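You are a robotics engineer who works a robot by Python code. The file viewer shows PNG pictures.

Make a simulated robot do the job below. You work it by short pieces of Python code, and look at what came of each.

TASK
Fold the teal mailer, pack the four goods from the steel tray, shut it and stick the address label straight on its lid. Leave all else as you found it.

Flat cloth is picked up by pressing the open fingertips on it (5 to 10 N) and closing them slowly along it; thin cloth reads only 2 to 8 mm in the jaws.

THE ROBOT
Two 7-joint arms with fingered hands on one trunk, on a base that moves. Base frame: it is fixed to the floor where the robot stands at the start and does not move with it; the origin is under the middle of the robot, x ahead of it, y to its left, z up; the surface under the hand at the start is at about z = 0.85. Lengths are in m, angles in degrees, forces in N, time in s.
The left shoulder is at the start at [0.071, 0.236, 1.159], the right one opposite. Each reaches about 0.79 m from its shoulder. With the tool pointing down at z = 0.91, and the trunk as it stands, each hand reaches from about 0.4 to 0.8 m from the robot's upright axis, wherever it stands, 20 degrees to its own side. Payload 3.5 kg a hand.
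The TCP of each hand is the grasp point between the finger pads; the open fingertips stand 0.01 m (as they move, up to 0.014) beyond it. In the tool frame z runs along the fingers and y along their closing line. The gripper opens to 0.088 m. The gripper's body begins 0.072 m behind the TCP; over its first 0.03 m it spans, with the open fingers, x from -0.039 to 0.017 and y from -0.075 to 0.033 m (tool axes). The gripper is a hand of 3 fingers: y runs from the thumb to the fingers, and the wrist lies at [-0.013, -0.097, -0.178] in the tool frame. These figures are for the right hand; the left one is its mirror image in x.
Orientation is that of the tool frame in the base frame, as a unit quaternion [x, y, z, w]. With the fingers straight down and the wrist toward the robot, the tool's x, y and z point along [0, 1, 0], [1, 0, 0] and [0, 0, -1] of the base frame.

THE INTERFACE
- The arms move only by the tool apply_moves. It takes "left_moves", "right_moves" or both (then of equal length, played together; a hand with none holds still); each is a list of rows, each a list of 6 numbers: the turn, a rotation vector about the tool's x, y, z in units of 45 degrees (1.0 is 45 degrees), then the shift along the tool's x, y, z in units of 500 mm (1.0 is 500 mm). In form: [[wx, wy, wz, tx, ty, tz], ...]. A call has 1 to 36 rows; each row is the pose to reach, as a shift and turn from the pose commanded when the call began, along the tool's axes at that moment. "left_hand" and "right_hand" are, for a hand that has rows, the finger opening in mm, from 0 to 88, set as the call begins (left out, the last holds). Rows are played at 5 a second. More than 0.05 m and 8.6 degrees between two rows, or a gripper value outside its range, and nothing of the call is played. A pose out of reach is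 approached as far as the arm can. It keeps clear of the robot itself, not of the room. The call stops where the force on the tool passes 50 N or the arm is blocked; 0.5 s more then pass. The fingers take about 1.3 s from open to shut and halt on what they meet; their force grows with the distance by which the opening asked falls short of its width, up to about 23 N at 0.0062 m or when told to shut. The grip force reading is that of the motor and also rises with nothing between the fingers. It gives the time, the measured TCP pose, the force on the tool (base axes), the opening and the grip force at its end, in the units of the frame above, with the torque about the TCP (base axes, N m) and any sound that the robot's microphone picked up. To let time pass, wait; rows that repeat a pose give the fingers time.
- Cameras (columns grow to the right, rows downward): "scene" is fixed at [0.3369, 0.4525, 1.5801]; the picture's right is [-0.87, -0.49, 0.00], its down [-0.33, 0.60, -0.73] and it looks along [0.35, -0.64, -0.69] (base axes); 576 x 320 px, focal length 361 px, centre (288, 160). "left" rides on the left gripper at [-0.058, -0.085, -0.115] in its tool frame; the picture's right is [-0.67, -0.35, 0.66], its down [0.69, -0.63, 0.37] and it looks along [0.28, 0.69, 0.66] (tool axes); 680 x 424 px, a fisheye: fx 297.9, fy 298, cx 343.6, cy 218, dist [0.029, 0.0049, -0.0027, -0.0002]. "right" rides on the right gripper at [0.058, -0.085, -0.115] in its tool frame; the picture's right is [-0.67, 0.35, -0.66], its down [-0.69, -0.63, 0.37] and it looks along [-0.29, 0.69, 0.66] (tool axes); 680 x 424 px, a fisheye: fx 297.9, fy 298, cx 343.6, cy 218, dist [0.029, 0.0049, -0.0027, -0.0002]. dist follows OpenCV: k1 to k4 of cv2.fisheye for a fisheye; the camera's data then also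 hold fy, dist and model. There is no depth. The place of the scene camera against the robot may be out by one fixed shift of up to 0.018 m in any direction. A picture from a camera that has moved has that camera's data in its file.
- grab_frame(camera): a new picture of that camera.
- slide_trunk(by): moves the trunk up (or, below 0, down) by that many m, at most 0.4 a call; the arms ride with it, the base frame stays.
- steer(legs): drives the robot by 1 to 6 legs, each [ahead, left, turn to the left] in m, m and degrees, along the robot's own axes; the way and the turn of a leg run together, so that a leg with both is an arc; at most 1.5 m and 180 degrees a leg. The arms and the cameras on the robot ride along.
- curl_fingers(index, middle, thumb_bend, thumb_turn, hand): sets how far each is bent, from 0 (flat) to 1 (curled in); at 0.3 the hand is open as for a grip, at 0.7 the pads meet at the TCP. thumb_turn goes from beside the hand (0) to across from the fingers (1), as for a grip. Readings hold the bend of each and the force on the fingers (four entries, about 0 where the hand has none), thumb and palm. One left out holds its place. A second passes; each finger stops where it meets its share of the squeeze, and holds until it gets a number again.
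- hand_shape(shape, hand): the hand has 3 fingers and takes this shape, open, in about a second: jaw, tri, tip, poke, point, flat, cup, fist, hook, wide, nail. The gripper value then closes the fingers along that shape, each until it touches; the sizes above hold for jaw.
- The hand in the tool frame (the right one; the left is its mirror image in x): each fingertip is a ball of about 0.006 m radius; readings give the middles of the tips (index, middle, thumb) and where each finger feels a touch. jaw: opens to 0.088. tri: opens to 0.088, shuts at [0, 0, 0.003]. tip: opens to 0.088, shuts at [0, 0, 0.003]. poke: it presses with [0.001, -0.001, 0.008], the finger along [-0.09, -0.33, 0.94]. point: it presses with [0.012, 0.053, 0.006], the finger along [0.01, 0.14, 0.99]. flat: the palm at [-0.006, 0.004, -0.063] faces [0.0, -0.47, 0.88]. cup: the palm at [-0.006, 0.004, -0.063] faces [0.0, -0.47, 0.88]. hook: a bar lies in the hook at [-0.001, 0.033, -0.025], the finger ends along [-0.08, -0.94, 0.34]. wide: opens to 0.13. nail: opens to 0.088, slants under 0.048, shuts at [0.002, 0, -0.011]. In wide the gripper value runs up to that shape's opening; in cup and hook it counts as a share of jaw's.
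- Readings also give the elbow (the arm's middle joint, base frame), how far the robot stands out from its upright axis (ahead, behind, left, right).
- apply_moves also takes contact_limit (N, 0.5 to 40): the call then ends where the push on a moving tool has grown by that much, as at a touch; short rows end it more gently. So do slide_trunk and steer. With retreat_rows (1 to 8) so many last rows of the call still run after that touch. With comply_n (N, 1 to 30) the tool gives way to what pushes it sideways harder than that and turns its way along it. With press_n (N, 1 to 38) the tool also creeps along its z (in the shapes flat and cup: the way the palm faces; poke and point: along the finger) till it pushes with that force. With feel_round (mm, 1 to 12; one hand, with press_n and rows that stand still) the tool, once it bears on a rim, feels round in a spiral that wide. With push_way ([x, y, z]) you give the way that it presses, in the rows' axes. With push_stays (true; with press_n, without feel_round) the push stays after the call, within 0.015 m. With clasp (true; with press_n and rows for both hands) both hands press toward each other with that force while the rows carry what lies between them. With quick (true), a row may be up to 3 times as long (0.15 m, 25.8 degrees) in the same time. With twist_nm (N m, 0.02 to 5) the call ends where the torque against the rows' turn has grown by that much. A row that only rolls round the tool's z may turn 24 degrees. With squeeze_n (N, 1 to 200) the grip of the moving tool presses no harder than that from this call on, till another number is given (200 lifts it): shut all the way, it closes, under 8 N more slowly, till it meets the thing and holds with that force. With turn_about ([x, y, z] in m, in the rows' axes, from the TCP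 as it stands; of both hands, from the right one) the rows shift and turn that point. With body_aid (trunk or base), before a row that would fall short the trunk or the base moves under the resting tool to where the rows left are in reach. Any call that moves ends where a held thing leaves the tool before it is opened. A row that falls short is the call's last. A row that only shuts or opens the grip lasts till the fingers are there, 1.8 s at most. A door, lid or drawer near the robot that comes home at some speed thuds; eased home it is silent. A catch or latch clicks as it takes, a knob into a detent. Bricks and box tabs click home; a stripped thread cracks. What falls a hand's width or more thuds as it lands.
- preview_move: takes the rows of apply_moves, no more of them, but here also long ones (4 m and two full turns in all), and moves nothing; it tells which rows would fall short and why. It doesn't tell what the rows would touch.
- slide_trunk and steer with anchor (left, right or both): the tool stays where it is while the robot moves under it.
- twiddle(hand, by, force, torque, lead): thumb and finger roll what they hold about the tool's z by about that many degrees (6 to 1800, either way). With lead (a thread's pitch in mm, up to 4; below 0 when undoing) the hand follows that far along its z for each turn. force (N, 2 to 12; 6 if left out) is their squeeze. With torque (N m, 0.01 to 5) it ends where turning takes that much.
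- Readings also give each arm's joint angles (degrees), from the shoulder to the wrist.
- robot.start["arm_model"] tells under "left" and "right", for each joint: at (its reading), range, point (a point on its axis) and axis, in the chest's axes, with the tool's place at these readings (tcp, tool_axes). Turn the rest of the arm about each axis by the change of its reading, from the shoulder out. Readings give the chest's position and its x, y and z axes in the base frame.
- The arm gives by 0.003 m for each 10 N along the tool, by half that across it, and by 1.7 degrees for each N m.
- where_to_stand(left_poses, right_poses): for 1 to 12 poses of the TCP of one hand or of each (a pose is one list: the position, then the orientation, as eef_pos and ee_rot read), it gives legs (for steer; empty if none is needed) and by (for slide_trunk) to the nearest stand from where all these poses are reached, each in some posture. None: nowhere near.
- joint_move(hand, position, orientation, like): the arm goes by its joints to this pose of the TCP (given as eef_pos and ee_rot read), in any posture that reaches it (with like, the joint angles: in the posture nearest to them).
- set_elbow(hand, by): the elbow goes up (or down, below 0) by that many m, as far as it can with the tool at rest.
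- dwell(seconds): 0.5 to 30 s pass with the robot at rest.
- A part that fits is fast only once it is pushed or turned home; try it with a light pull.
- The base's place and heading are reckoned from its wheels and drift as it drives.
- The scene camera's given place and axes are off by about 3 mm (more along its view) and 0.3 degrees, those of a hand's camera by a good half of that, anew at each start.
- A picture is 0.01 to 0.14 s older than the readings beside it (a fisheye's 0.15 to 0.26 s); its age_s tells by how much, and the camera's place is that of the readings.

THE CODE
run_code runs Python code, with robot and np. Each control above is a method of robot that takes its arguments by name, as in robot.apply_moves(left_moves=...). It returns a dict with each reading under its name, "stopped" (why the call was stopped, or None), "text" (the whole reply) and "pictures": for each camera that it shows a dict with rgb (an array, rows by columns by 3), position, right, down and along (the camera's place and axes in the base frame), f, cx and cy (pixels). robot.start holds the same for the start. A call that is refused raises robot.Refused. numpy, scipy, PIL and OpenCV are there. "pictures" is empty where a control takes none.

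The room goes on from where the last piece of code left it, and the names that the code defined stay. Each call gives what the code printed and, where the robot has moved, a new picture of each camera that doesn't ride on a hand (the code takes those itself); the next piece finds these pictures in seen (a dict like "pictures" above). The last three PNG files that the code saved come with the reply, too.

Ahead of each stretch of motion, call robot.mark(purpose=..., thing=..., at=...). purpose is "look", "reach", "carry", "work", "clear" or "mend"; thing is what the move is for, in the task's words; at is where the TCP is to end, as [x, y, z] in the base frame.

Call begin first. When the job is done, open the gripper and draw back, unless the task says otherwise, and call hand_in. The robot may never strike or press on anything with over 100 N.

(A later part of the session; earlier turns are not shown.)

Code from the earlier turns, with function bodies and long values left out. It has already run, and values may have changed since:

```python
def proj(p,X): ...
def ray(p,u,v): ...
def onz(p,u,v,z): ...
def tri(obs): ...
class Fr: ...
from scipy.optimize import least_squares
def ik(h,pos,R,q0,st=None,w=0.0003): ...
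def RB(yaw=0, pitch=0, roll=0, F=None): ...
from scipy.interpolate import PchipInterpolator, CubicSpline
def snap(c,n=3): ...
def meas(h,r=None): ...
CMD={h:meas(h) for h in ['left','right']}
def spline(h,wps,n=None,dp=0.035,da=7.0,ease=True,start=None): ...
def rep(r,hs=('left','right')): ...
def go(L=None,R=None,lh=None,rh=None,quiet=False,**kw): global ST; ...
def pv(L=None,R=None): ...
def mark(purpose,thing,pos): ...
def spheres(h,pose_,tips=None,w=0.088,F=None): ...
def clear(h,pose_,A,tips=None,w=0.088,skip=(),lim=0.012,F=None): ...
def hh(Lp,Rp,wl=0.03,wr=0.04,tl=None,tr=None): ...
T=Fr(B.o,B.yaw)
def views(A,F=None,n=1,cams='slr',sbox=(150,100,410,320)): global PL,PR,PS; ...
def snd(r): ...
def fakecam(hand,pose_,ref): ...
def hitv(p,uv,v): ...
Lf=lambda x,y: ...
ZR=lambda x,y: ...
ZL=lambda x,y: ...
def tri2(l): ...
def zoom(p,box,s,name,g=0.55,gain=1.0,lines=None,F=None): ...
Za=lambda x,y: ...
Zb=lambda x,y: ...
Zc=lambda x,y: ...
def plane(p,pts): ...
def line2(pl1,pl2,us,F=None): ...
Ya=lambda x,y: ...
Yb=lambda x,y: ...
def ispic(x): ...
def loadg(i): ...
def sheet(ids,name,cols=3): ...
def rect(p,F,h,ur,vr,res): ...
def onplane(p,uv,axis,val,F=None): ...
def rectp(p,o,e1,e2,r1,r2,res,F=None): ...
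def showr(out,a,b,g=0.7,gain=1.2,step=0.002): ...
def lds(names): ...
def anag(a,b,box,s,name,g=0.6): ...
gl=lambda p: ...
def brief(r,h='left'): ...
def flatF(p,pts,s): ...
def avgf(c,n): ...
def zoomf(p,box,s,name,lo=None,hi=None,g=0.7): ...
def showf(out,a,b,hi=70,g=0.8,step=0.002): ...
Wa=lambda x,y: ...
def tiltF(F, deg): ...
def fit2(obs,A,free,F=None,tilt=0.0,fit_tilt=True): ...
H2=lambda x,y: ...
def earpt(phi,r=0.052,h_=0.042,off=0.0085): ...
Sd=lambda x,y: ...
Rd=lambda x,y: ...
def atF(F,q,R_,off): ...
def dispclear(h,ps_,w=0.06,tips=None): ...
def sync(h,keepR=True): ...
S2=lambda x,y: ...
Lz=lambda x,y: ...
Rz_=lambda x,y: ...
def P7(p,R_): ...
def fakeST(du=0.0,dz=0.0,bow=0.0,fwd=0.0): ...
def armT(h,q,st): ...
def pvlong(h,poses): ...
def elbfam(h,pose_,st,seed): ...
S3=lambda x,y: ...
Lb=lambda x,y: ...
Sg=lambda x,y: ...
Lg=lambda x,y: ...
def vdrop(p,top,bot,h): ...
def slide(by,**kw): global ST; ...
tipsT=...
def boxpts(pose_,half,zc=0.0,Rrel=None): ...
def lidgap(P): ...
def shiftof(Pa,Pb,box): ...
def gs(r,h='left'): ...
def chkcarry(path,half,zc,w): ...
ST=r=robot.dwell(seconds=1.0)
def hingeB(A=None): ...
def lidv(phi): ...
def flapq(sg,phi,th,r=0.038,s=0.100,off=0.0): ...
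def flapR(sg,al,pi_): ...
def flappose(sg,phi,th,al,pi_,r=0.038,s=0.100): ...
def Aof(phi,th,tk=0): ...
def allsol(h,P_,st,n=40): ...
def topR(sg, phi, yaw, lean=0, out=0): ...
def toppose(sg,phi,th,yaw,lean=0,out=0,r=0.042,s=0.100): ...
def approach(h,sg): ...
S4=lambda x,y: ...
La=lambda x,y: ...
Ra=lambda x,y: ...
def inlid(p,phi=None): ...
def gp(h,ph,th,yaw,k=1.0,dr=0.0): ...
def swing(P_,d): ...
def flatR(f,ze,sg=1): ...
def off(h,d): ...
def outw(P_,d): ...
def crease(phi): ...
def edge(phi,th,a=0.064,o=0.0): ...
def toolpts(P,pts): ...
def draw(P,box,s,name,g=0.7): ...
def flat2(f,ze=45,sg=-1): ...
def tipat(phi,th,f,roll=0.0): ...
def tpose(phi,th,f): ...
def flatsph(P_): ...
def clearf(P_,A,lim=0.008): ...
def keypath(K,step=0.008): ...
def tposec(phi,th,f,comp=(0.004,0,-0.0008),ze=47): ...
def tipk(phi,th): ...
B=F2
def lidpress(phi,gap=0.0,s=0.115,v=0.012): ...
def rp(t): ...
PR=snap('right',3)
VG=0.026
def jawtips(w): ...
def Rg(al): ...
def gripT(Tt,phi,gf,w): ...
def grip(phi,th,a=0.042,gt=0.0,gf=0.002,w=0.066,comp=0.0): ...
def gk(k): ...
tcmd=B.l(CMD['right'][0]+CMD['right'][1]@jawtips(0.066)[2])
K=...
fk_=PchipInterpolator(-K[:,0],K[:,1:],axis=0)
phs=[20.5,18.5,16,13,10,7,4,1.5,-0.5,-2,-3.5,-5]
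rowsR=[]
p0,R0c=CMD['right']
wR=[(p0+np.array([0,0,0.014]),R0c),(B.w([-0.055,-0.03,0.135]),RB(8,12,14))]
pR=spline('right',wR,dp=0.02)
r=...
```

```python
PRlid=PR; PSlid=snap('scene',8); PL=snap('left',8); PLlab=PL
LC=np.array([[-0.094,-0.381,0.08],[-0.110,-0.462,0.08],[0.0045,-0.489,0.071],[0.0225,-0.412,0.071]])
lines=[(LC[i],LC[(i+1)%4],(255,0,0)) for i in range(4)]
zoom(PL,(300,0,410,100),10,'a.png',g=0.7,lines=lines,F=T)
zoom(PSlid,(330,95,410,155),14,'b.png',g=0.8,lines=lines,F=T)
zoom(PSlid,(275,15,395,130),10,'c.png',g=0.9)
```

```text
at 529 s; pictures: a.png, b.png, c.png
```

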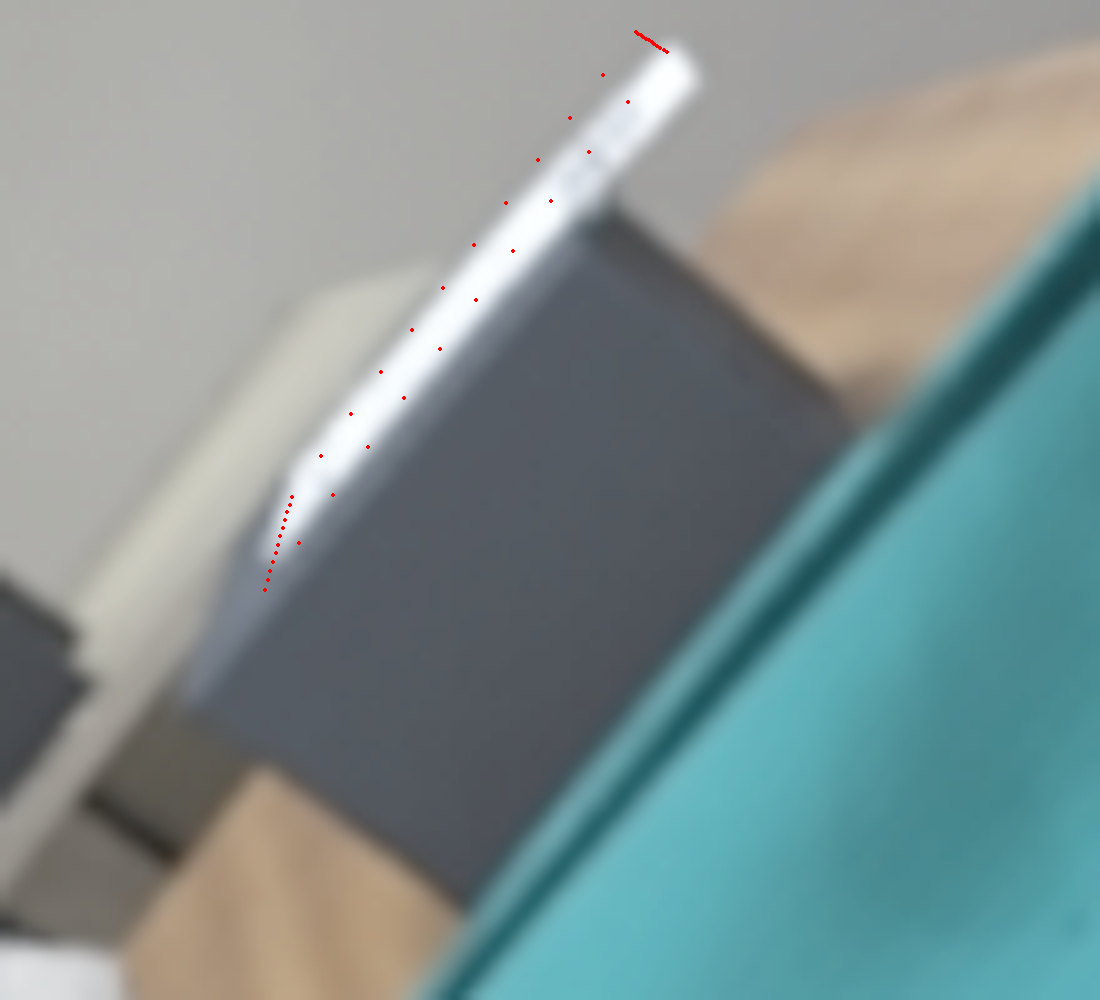

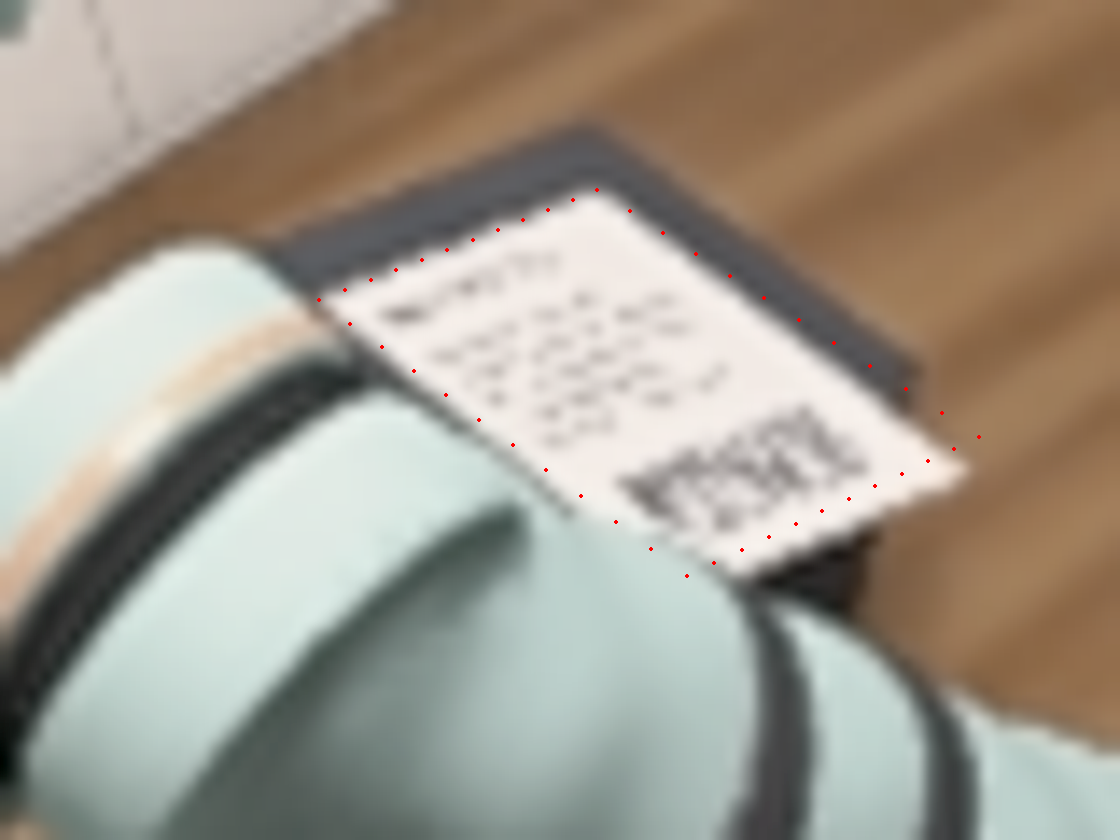

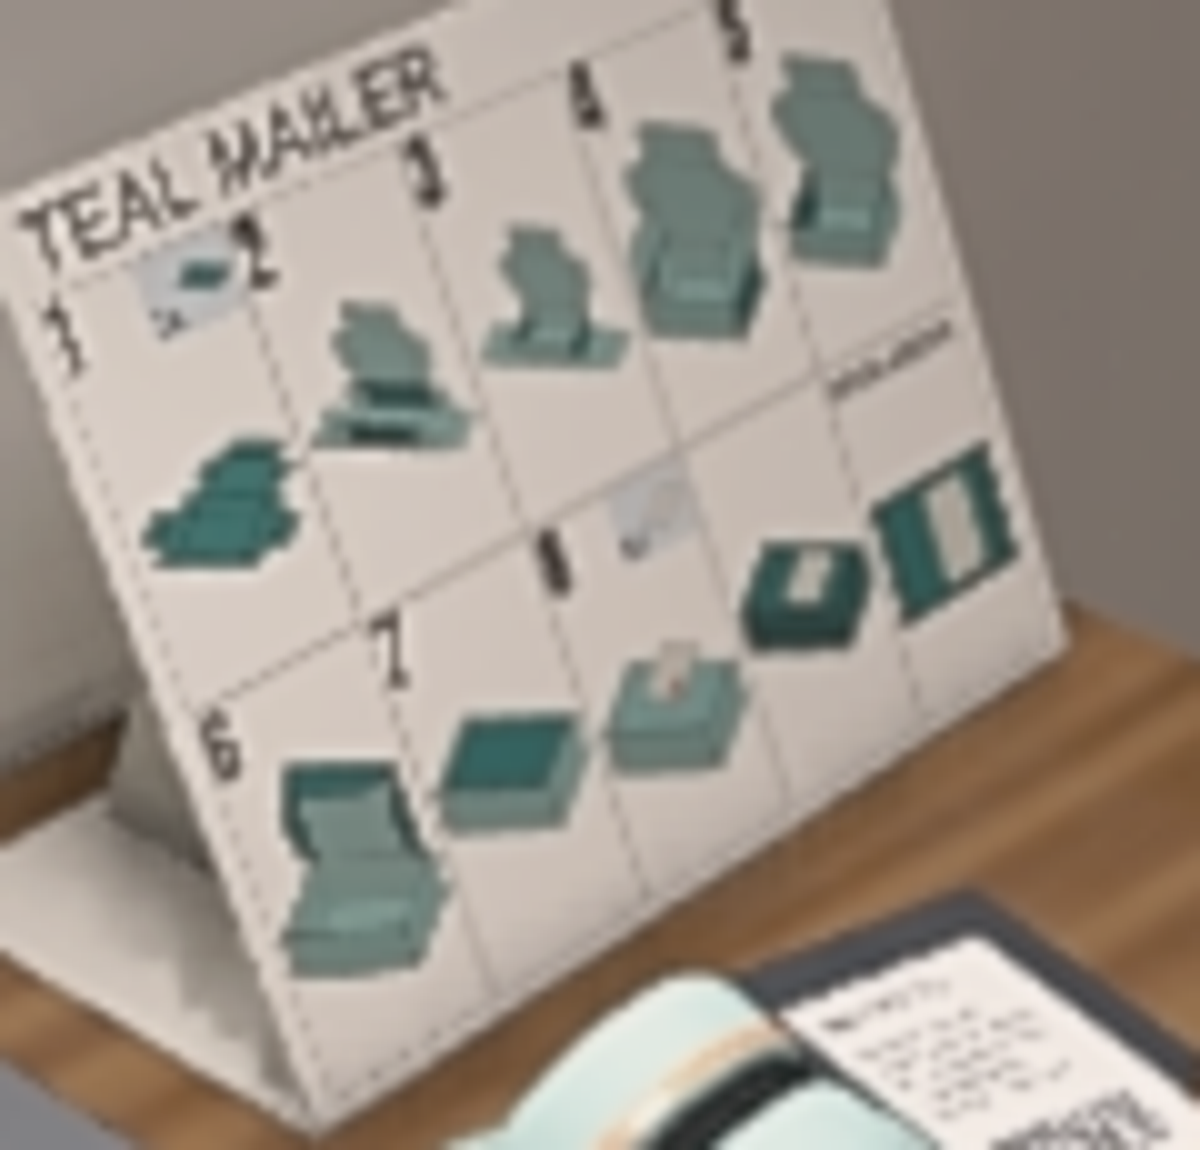

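```python
cs={'NL':((382.3,136.8),(370.2,8.0)),'NR':((399.4,128.4),(367.5,4.2)),'FR':((372.6,108.6),(329.3,47.2)),'FL':((352.3,116.6),(326,56.2))}
for k,(a,b) in cs.items():
    X,e=tri([(PSlid,a[0]-0.5,a[1]-0.5),(PL,b[0]-0.5,b[1]-0.5)]); print(k,T.l(X).round(4),np.round(e,4),'on h=.072',T.l(onz(PSlid,a[0]-0.5,a[1]-0.5,0.852+0.072)).round(4))
def labpts(x,L=0.12,W=0.08):
    c=np.array([x[0],x[1],x[2]]); a=np.radians(x[3]); ex=np.array([np.cos(a),np.sin(a),0]); ey=np.array([-np.sin(a),np.cos(a),0])
    return np.array([c-ex*L/2+ey*W/2,c-ex*L/2-ey*W/2,c+ex*L/2-ey*W/2,c+ex*L/2+ey*W/2])
def f(x):
    P=T.w(labpts(x,x[4],x[5])); return np.r_[(proj(PSlid,P)+0.5-np.array([v[0] for v in cs.values()])).ravel()*2.7,(proj(PL,P)+0.5-np.array([v[1] for v in cs.values()])).ravel()*1.8]
s=least_squares(f,[-0.045,-0.435,0.072,-13,0.12,0.08]); print(s.x.round(4),np.abs(s.fun).round(1)); LX=s.x
LF=Fr(T.w([LX[0],LX[1],0]),T.yaw+LX[3])
d=ray(PL,361.5-0.5,20-0.5); o=LF.l(PL['position']); dl=LF.R.T@d; t=(0.057-o[1])/dl[1]; print('dispenser top front-left in label frame',(o+t*dl).round(4),'foot',LF.l(T.w([-0.0544,-0.3758,0])).round(4))
```

```text
NL [-0.097  -0.3951  0.071 ] [0. 0.] on h=.072 [-0.0976 -0.394   0.072 ]
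NR [-0.1121 -0.4587  0.0739] [0.0008 0.0008] on h=.072 [-0.1102 -0.4618  0.072 ]
FR [ 0.0009 -0.4831  0.075 ] [0.0006 0.0006] on h=.072 [ 0.0038 -0.4875  0.072 ]
FL [ 0.0191 -0.4047  0.0757] [0.0002 0.0002] on h=.072 [ 0.0222 -0.4091  0.072 ]
[ -0.0469  -0.4361   0.0736 -11.5038   0.1179   0.0751] [3.6 1.4 1.5 0.1 0.9 0.1 4.  0.4 0.4 2.6 1.1 0.4 1.1 2.5 1.4 0.3]
dispenser top front-left in label frame [-0.0321  0.057   0.071 ] foot [-0.0194  0.0575  0.    ]
at 529 s; pictures: none, as the robot has not moved
```

```python
cs['NL']=((379.3,138.0),(370.2,8.0))
s=least_squares(f,[-0.045,-0.435,0.072,-13,0.12,0.08]); print(s.x.round(4),np.abs(s.fun).round(1)); LX=s.x
LF=Fr(T.w([LX[0],LX[1],0]),T.yaw+LX[3]); HL=LX[2]
Rlab=RB(0,72,0,F=LF)
def labgrip(dx=0,dh=0,R_=None): R_=Rlab if R_ is None else R_; return (LF.w([-LX[4]/2+0.0125+dx,0.001,HL+dh])-R_@np.array([0,0,0.003]),R_)
wR=[(T.w([-0.125,-0.20,0.135]),RB(0,38,6,F=T)),(T.w([-0.160,-0.36,0.100]),RB(-9,64,0,F=T)),labgrip(-0.040,0.003),labgrip()]
pR=spline('right',wR,dp=0.036)
RLw=RB(-88,0,8); waitL=(B.w([0.062,0.045,0.135]),RLw)
pL=spline('left',[(B.w([0.099,0.028,0.056]),CMD['left'][1]),(B.w([0.095,0.035,0.105]),RB(-88,6,7)),waitL],n=10); pL=pL+[pL[-1]]*(len(pR)-10); print(len(pR))
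Ash=Aof(-1,88,90); ok=True
q=np.array(ST['right_joint angles'],float)
def tableclear(h,x,w=0.04):
    sp=spheres(h,x,None,w); Pt=T.l(B.w(np.array([s[1] for s in sp]))); d=np.hypot(np.maximum(-0.192-Pt[:,0],0),np.maximum(Pt[:,2]+0.002,0))-np.array([s[2] for s in sp]); return sp[int(d.argmin())][0],round(d.min()*1000)
for i,x in enumerate(pR):
    q,e,a_=ik('right',*x,q,ST); s0,e0,w0=armT('right',q,ST); print(i,LF.l(x[0]).round(3),clear('right',x,Ash,w=0.04),dispclear('right',x,0.036),tableclear('right',x),round(e,1),q.round(),e0,np.linalg.norm(w0-s0).round(2))
q=np.array(ST['left_joint angles'],float)
for i,x in enumerate(pL[:10]):
    q,e,a_=ik('left',*x,q,ST); cl=clear('left',x,Ash,w=0.06,lim=0.008)
    if cl or e>0.3: print('L',i,cl,round(e,1))
r=pv(L=pL,R=pR)
```

```text
[ -0.0465  -0.4328   0.074  -12.7597   0.1169   0.0796] [1.  0.4 0.5 0.7 0.3 0.5 1.1 0.6 0.9 1.6 0.8 0.1 0.4 1.1 0.9 1. ]
16
0 [-0.104  0.381  0.135] {} (np.float64(0.28), 'wrist') ('thtip', 122) 0.0 [ 27.  25. -33. 129.  41. -99.  79.] [-0.317 -0.321  0.124] 0.3
1 [-0.109  0.357  0.135] {} (np.float64(0.269), 'wrist') ('thtip', 121) 0.0 [ 23.  28. -33. 134.  37. -97.  79.] [-0.338 -0.34   0.121] 0.29
2 [-0.114  0.33   0.135] {} (np.float64(0.254), 'flange') ('thtip', 119) 0.0 [ 18.  32. -33. 138.  31. -93.  78.] [-0.363 -0.362  0.122] 0.27
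3 [-0.119  0.301  0.135] {} (np.float64(0.237), 'flange') ('thtip', 118) 0.0 [ 13.  37. -32. 142.  24. -87.  78.] [-0.393 -0.386  0.126] 0.25
4 [-0.123  0.271  0.135] {} (np.float64(0.222), 'flange') ('thtip', 116) 6.5 [-11. -21.  -3. 142.  28. -77.   2.] [-0.506 -0.112  0.089] 0.25
5 [-0.126  0.238  0.135] {} (np.float64(0.201), 'f1tip') ('thtip', 115) 13.9 [-16. -15.  -0. 142.  32. -64.  -2.] [-0.534 -0.142  0.084] 0.25
6 [-0.128  0.206  0.135] {} (np.float64(0.171), 'f1tip') ('thtip', 113) 13.7 [-21.  -2.  -0. 142.  29. -49.   3.] [-0.568 -0.208  0.083] 0.25
7 [-0.13   0.171  0.132] {} (np.float64(0.141), 'f1tip') ('thtip', 109) 7.3 [-26.   9.  -1. 142.  20. -35.  12.] [-0.601 -0.263  0.099] 0.25
8 [-0.133  0.137  0.126] {} (np.float64(0.113), 'f1tip') ('thtip', 101) 0.0 [-31.  10.   3. 141.  18. -24.  10.] [-0.626 -0.269  0.112] 0.25
9 [-0.133  0.103  0.117] {} (np.float64(0.087), 'f1tip') ('thtip', 91) 0.0 [-34.  12.   5. 136.  15.  -9.   7.] [-0.641 -0.275  0.123] 0.27
10 [-0.132  0.072  0.108] {} (np.float64(0.068), 'f1tip') ('thtip', 81) 0.0 [-35.  13.   8. 130.  13.   4.   4.] [-0.645 -0.279  0.127] 0.3
11 [-0.126  0.044  0.099] {} (np.float64(0.058), 'f1tip') ('thb', 70) 0.0 [-34.  13.  10. 123.  10.  15.   2.] [-0.64  -0.281  0.124] 0.33
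12 [-0.111  0.018  0.088] {} (np.float64(0.04), 'f1tip') ('thb', 57) 0.0 [-30.  14.  12. 115.   8.  23.   1.] [-0.624 -0.29   0.116] 0.36
13 [-0.092  0.002  0.079] {} (np.float64(0.021), 'f0tip') ('thb', 46) 0.0 [-26.  14.  13. 108.   7.  30.  -1.] [-0.601 -0.295  0.106] 0.39
14 [-0.072 -0.001  0.076] {} (np.float64(0.009), 'f0tip') ('cam', 36) 0.0 [-22.  15.  14. 104.   7.  30.  -1.] [-0.582 -0.301  0.099] 0.4
15 [-0.049  0.001  0.075] {} (np.float64(0.008), 'f0tip') ('cam', 17) 0.0 [-18.  15.  14. 102.   7.  29.  -1.] [-0.56  -0.305  0.093] 0.42
L 0 {'back/f0b': 6, 'back/f0tip': 7, 'back/thb': 7, 'lid/f0b': 6, 'lid/f0tip': 6, 'lid/thb': 7} 0.0
preview: right hand would fall short: row 6, 7, 8, 9, 10, 11, 12 (row 6: joint 4 at its end (1 is at the shoulder); short by 0.028 m and 4.0 degrees; another posture of the arm reaches the last pose; with body_aid the robot looks for a place from which the rows are in reach)
left fingertips at the last pose, as now bent (base frame): [[0.752, -0.009, 0.983], [0.766, -0.012, 0.985], [0.777, 0.08, 0.984]]
right fingertips at the last pose, as now bent (base frame): [[0.504, -0.39, 0.965], [0.497, -0.402, 0.965], [0.477, -0.382, 0.892]]
at 529 s; pictures: scene
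```

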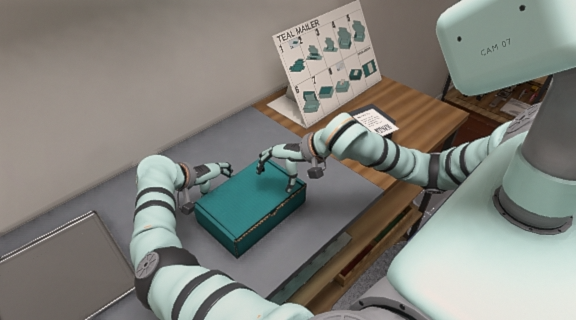

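```python
Rlab=RB(0,69,0,F=LF)
wR=[(T.w([-0.062,-0.15,0.120]),RB(3,34,8,F=T)),(T.w([-0.095,-0.27,0.098]),RB(-4,54,3,F=T)),(T.w([-0.138,-0.37,0.086]),RB(-10,66,0,F=T)),labgrip(-0.036,0.002),labgrip()]
pR=spline('right',wR,dp=0.036)
pL=pL[:10]; pL=pL+[pL[-1]]*(len(pR)-10); print(len(pR)); ok=True
q=np.array(ST['right_joint angles'],float)
for i,x in enumerate(pR):
    q,e,a_=ik('right',*x,q,ST); s0,e0,w0=armT('right',q,ST); cl=clear('right',x,Ash,w=0.04); dc=dispclear('right',x,0.036)
    print(i,LF.l(x[0]).round(3),cl,dc,tableclear('right',x),round(e,1),q.round(),e0,np.linalg.norm(w0-s0).round(2))
    if cl or dc[0]<0.005 or e>0.5: ok=False
r=pv(L=pL,R=pR)
if ok and 'every row' in r['text']:
    mark('reach','address label',pR[-1][0])
    r=go(L=pL,R=pR,lh=44,rh=36); snd(r)
    PS=snap('scene',6); PR=snap('right',3); PL=snap('left',3)
    LP=labpts(LX,LX[4],LX[5]); lines=[(LP[i],LP[(i+1)%4],(255,0,0)) for i in range(4)]
    zoom(PS,(330,90,450,170),10,'a.png',g=0.8,lines=lines,F=T); zoom(PR,(0,0,680,424),2,'b.png',g=0.8,lines=lines,F=T); zoom(PL,(0,0,680,424),2,'c.png',g=0.8,lines=lines,F=T)
    print(tipsT('right',LF))
```

```text
16
0 [-0.095  0.382  0.133] {} (np.float64(0.275), 'wrist') ('thtip', 120) 0.0 [ 28.  26. -33. 127.  40. -97.  78.] [-0.314 -0.323  0.126] 0.31
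1 [-0.09   0.359  0.131] {} (np.float64(0.258), 'wrist') ('thtip', 116) 0.0 [ 24.  29. -33. 130.  35. -91.  76.] [-0.332 -0.344  0.125] 0.3
2 [-0.086  0.333  0.128] {} (np.float64(0.24), 'flange') ('thtip', 112) 0.0 [ 20.  33. -32. 132.  28. -85.  75.] [-0.356 -0.365  0.126] 0.29
3 [-0.082  0.306  0.125] {} (np.float64(0.217), 'flange') ('thtip', 106) 0.0 [ 14.  37. -31. 134.  19. -77.  75.] [-0.383 -0.387  0.13 ] 0.28
4 [-0.078  0.277  0.121] {} (np.float64(0.193), 'flange') ('thtip', 100) 0.0 [  9.  41. -30. 135.   9. -68.  75.] [-0.414 -0.405  0.135] 0.28
5 [-0.076  0.246  0.116] {} (np.float64(0.171), 'flange') ('thtip', 94) 0.0 [  2.  43. -28. 135.  -3. -60.  77.] [-0.447 -0.416  0.139] 0.28
6 [-0.077  0.214  0.11 ] {} (np.float64(0.152), 'flange') ('thtip', 86) 0.0 [ -5.  43. -24. 133. -16. -51.  81.] [-0.484 -0.419  0.141] 0.29
7 [-0.08   0.181  0.103] {} (np.float64(0.128), 'f1tip') ('thtip', 78) 0.0 [-13.  41. -20. 131. -32. -42.  87.] [-0.523 -0.412  0.141] 0.3
8 [-0.083  0.149  0.098] {} (np.float64(0.1), 'f1tip') ('thtip', 72) 0.0 [-19.  37. -15. 128. -51. -33.  97.] [-0.557 -0.395  0.138] 0.31
9 [-0.09   0.117  0.094] {} (np.float64(0.069), 'f1tip') ('thtip', 67) 0.0 [-24.  36. -11. 125. -69. -30. 112.] [-0.581 -0.39   0.143] 0.32
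10 [-0.1    0.085  0.091] {} (np.float64(0.045), 'f1tip') ('thtip', 64) 0.0 [-27.  39. -11. 123. -83. -36. 130.] [-0.596 -0.399  0.158] 0.33
11 [-0.105  0.056  0.088] {} (np.float64(0.034), 'f1tip') ('thb', 59) 0.0 [-29.  41. -10. 120. -90. -42. 143.] [-0.602 -0.407  0.169] 0.35
12 [-0.099  0.029  0.084] {} (np.float64(0.028), 'f0tip') ('thb', 53) 0.0 [-29.  42.  -9. 115. -94. -46. 152.] [-0.599 -0.412  0.171] 0.36
13 [-0.088  0.004  0.078] {} (np.float64(0.016), 'f0tip') ('thb', 47) 0.0 [-27.  43.  -8. 110. -96. -49. 158.] [-0.589 -0.417  0.171] 0.39
14 [-0.073 -0.002  0.076] {} (np.float64(0.008), 'f0tip') ('cam', 43) 0.0 [-24.  43.  -8. 107. -96. -49. 159.] [-0.577 -0.419  0.166] 0.4
15 [-0.049  0.001  0.075] {} (np.float64(0.007), 'f0tip') ('cam', 24) 0.0 [-20.  42.  -8. 104. -95. -47. 158.] [-0.557 -0.419  0.158] 0.41
preview: every row is in reach
left fingertips at the last pose, as now bent (base frame): [[0.752, -0.009, 0.983], [0.766, -0.012, 0.985], [0.777, 0.08, 0.984]]
right fingertips at the last pose, as now bent (base frame): [[0.505, -0.391, 0.965], [0.499, -0.403, 0.965], [0.476, -0.381, 0.893]]
L tcp [0.0621 0.0459 0.135 ] err [0.1 0.9 0. ] F [-0.8  0.6  0. ] w 0.044 g 0.1 ff [0.0, 0.0, 0.0, 0.0, 0.0, 0.1] 
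   tips [[0.0592, 0.0184, 0.1304], [0.0717, 0.019, 0.1331], [0.0618, 0.0737, 0.1327]] q [75, 38, -66, 74, 117, -65, -29] elb [-0.15  0.35  0.33]
R tcp [-0.1073 -0.4319  0.0776] err [ 2.5 -2.   2.5] F [-0.  -0.3 -0.7] w 0.0369 g 0.1 ff [0.0, 0.1, 0.0, 0.1, 0.0, 0.1] 
   tips [[-0.095, -0.4299, 0.0989], [-0.0987, -0.444, 0.0991], [-0.115, -0.4306, 0.0538]] q [-21, 37, -3, 105, -104, -39, 158] elb [-0.58 -0.39  0.14]
t 533.3 | left joints allow a turn about the tool's z of: [50.0, -140.0] | right joints allow a turn about the tool's z of: [90.0, -190.0]
[[-0.0344  0.0049  0.0989]
 [-0.0343 -0.0097  0.0991]
 [-0.0536 -0.001   0.0538]]
at 533 s; pictures: scene, a.png, b.png, c.png
```

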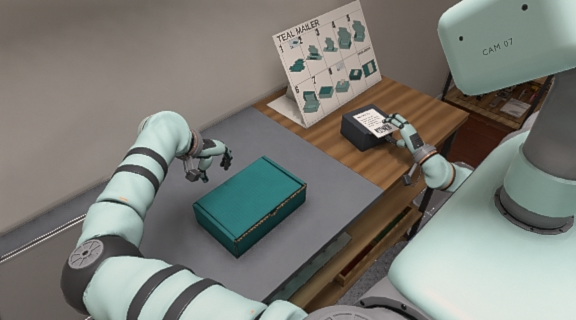

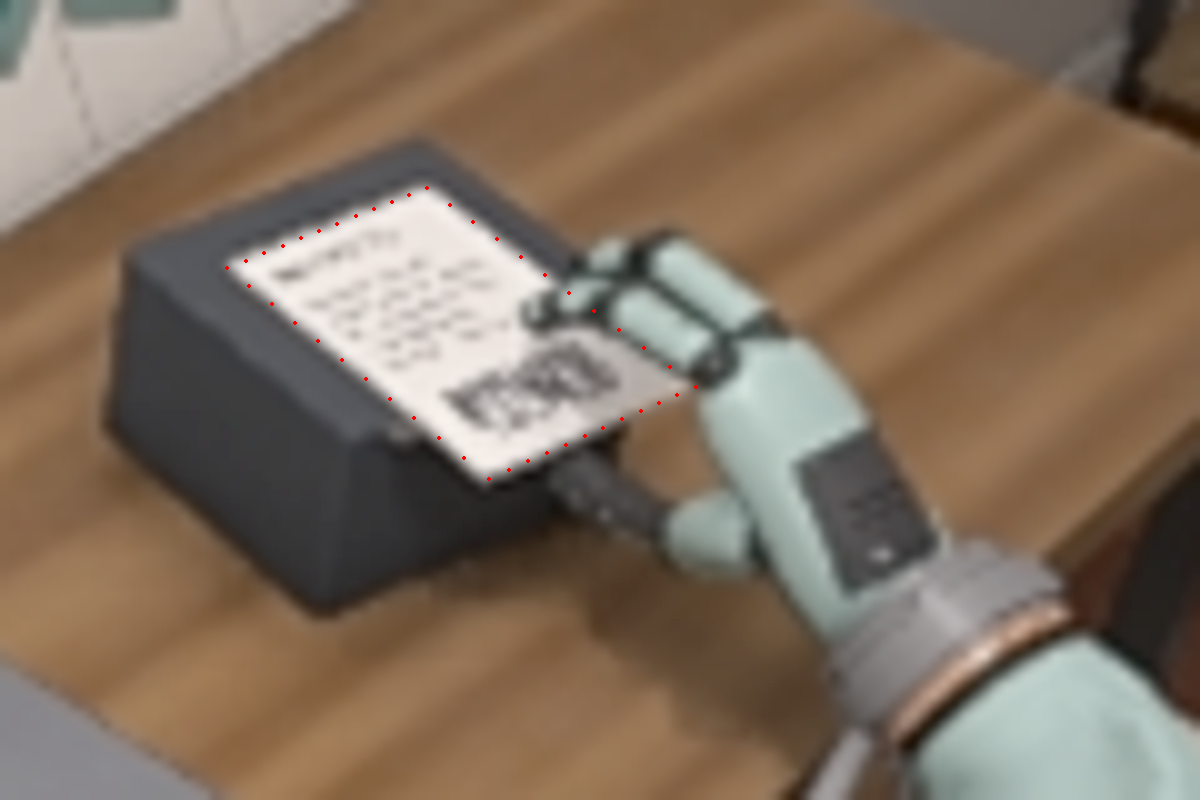

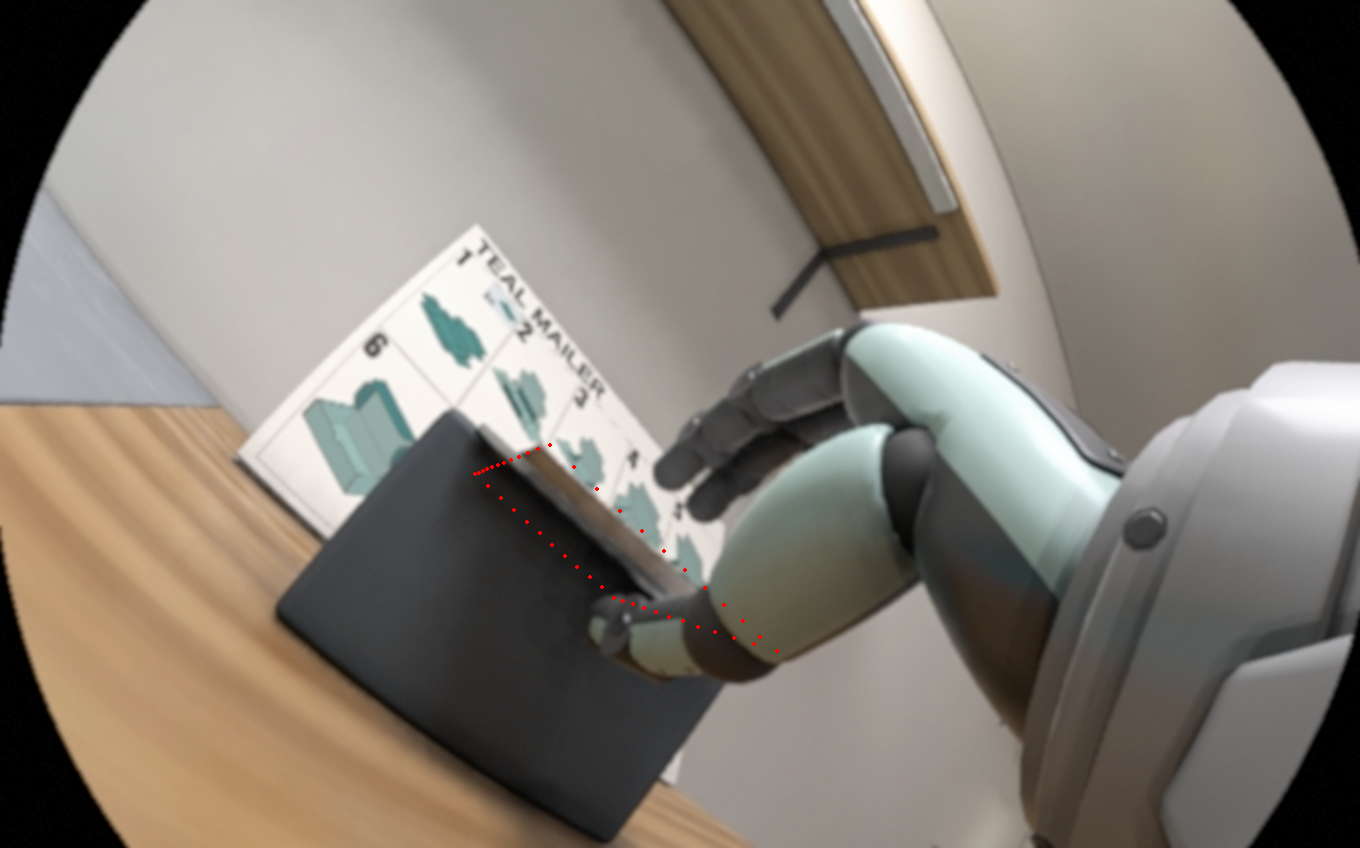

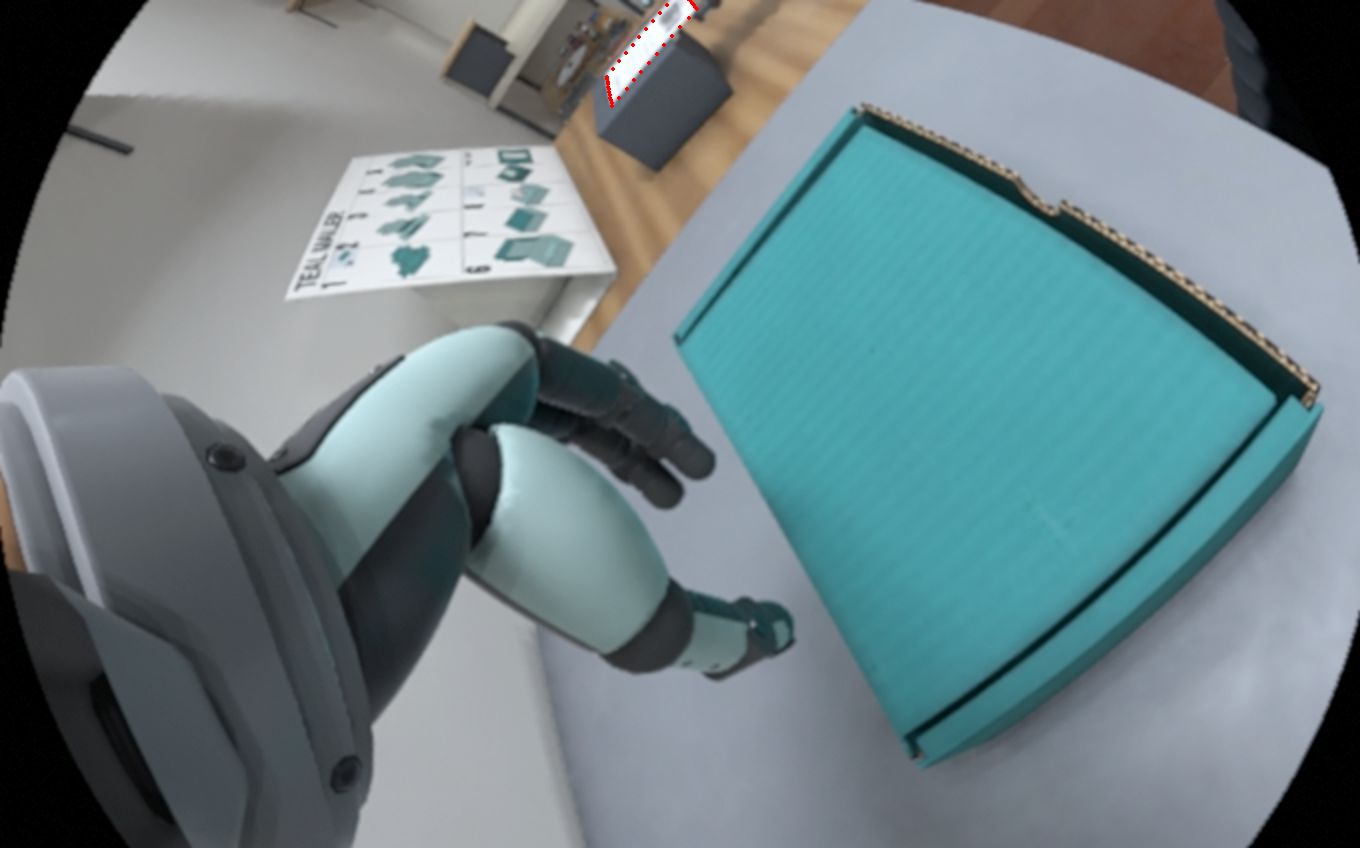

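```python
PLlid=PL; PSlid=PS
p0,R0c=CMD['right']; g1=(p0+LF.R@np.array([-0.0005,0.001,-0.003]),R0c)
mark('reach','address label',g1[0])
r=go(R=[g1]*5,rh=0,quiet=True); rep(r,['right']); gs(r,'right'); print(tipsT('right',LF))
PS=snap('scene',4); PR=snap('right',2)
zoom(PS,(330,90,450,170),10,'a.png',g=0.8,lines=lines,F=T); zoom(PR,(200,140,460,370),5,'b.png',g=0.8,lines=lines,F=T)
```

```text
R tcp [-0.1085 -0.4307  0.0748] err [ 1.6 -1.8  2.7] F [0.  0.  1.5] w 0.0038 g 0.0 ff [0.9, 0.9, 0.1, 0.0, 0.0, 0.0] 
   tips [[-0.1013, -0.4278, 0.0791], [-0.1056, -0.4407, 0.0789], [-0.1109, -0.4306, 0.0637]] q [-21, 37, -3, 104, -104, -40, 158] elb [-0.58 -0.39  0.14]
t 534.8 | right_touch: [[0.005, 0.0013, 0.005], [-0.0091, 0.0014, 0.0059], -] | right joints allow a turn about the tool's z of: [90.0, -190.0]
534.8 None 0.0038 0.0 [0.9, 0.9, 0.1, 0.0, 0.0, 0.0] [0.0, 0.0, 1.5] touch [[0.005, 0.0013, 0.005], [-0.0091, 0.0014, 0.0059], None] tips [[0.0046, 0.0063, 0.0042], [-0.009, 0.0057, 0.0035], [-0.0005, -0.0112, 0.0019]]
[[-0.0411  0.0053  0.0791]
 [-0.0419 -0.0083  0.0789]
 [-0.0496  0.0001  0.0637]]
at 535 s; pictures: scene, a.png, b.png
```

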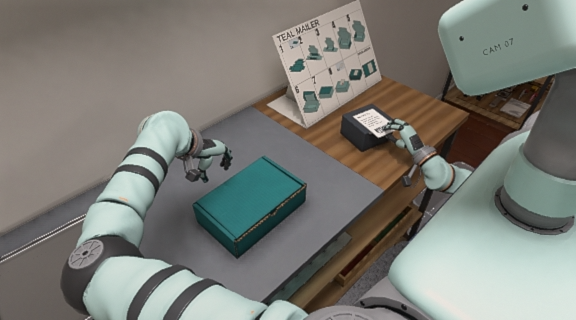

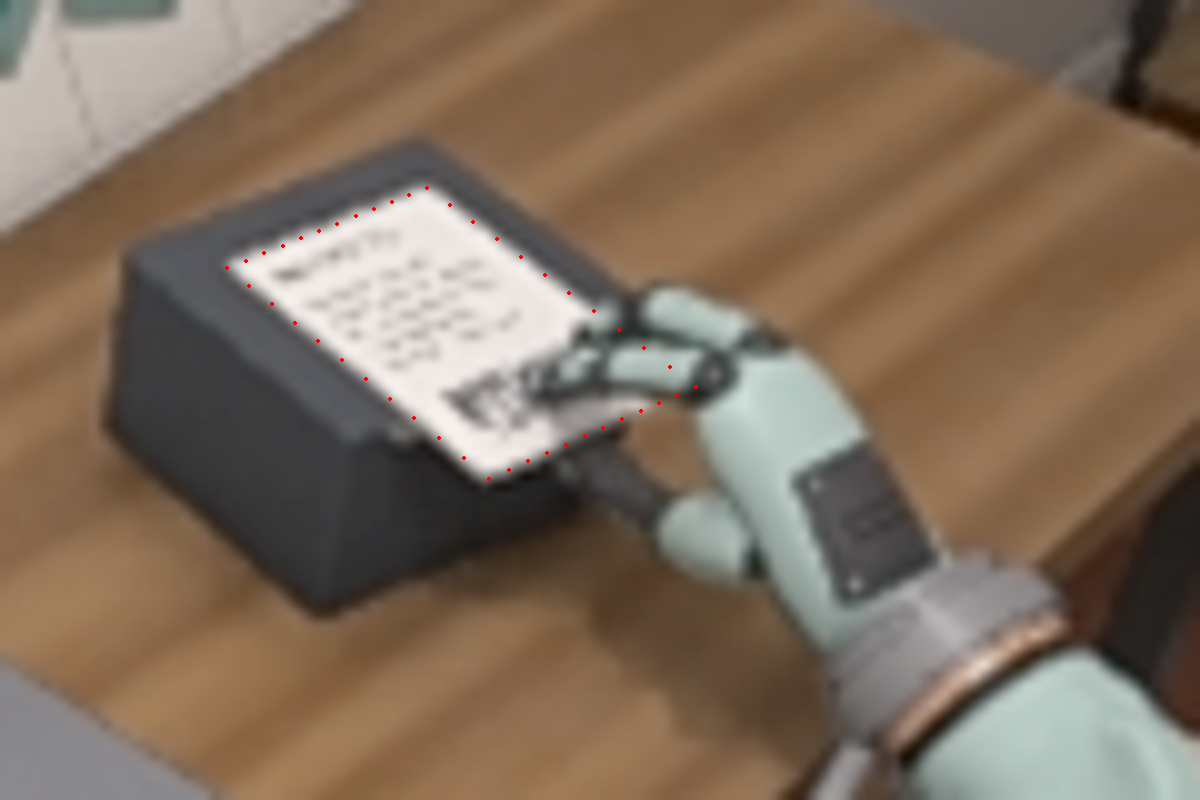

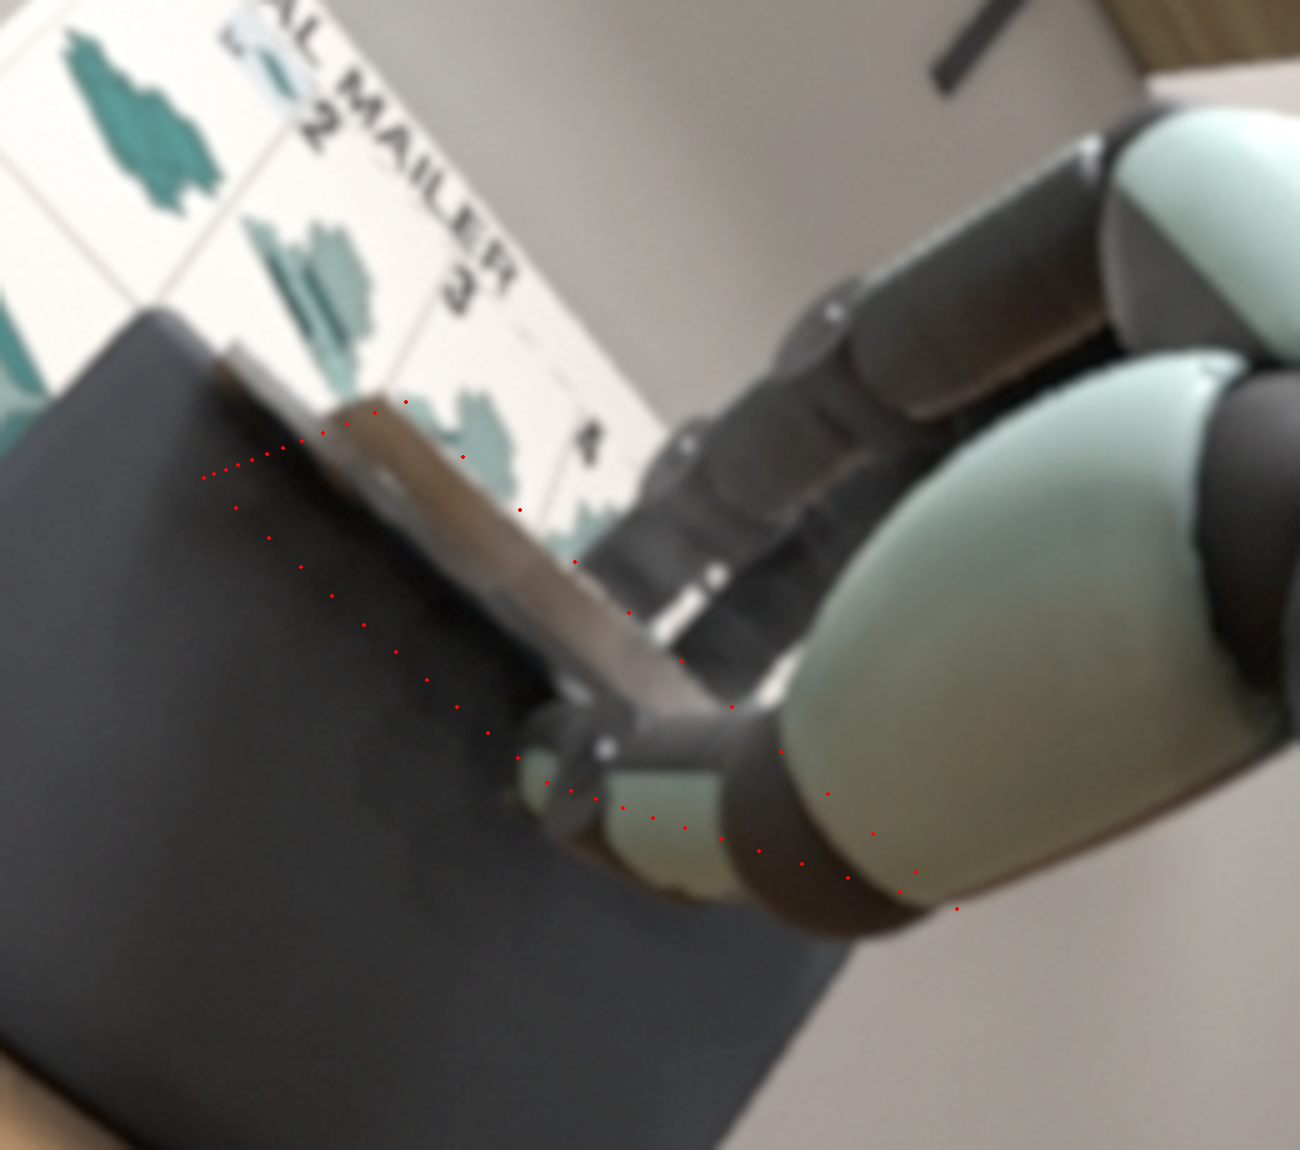

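```python
r=go(R=[CMD['right']]*3,rh=0,quiet=True); rep(r,['right']); gs(r,'right'); print(tipsT('right',LF)); snd(r)
PS=snap('scene',4); PR=snap('right',2)
zoom(PS,(330,90,450,170),10,'a.png',g=0.8,lines=lines,F=T); zoom(PR,(200,140,460,370),5,'b.png',g=0.8,lines=lines,F=T)
```

```text
R tcp [-0.1073 -0.4315  0.0768] err [ 2.7 -2.7  4.7] F [ 1.7 -1.1  3.7] w 0.0 g 20.0 ff [15.0, 5.5, 0.0, 0.0, 15.1, 0.0] 
   tips [[-0.1012, -0.4284, 0.0783], [-0.1049, -0.4424, 0.0793], [-0.1078, -0.4313, 0.0719]] q [-21, 37, -3, 104, -104, -40, 159] elb [-0.58 -0.39  0.14]
t 535.9 | right_touch: [[0.005, -0.0001, 0.0051], [-0.0117, 0.001, 0.0056], [0.0001, -0.0024, -0.0001]] | right joints allow a turn about the tool's z of: [90.0, -190.0]
535.9 None 0.0 20.0 [15.0, 5.5, 0.0, 0.0, 15.1, 0.0] [1.4, -1.5, 3.7] touch [[0.005, -0.0001, 0.0051], [-0.0117, 0.001, 0.0056], [0.0001, -0.0024, -0.0001]] tips [[0.0046, 0.0033, 0.0042], [-0.0099, 0.0042, 0.0039], [0.0001, -0.0047, 0.0013]]
[[-0.0409  0.0048  0.0783]
 [-0.0407 -0.0097  0.0793]
 [-0.0464  0.0002  0.0719]]
at 536 s; pictures: scene, a.png, b.png
```

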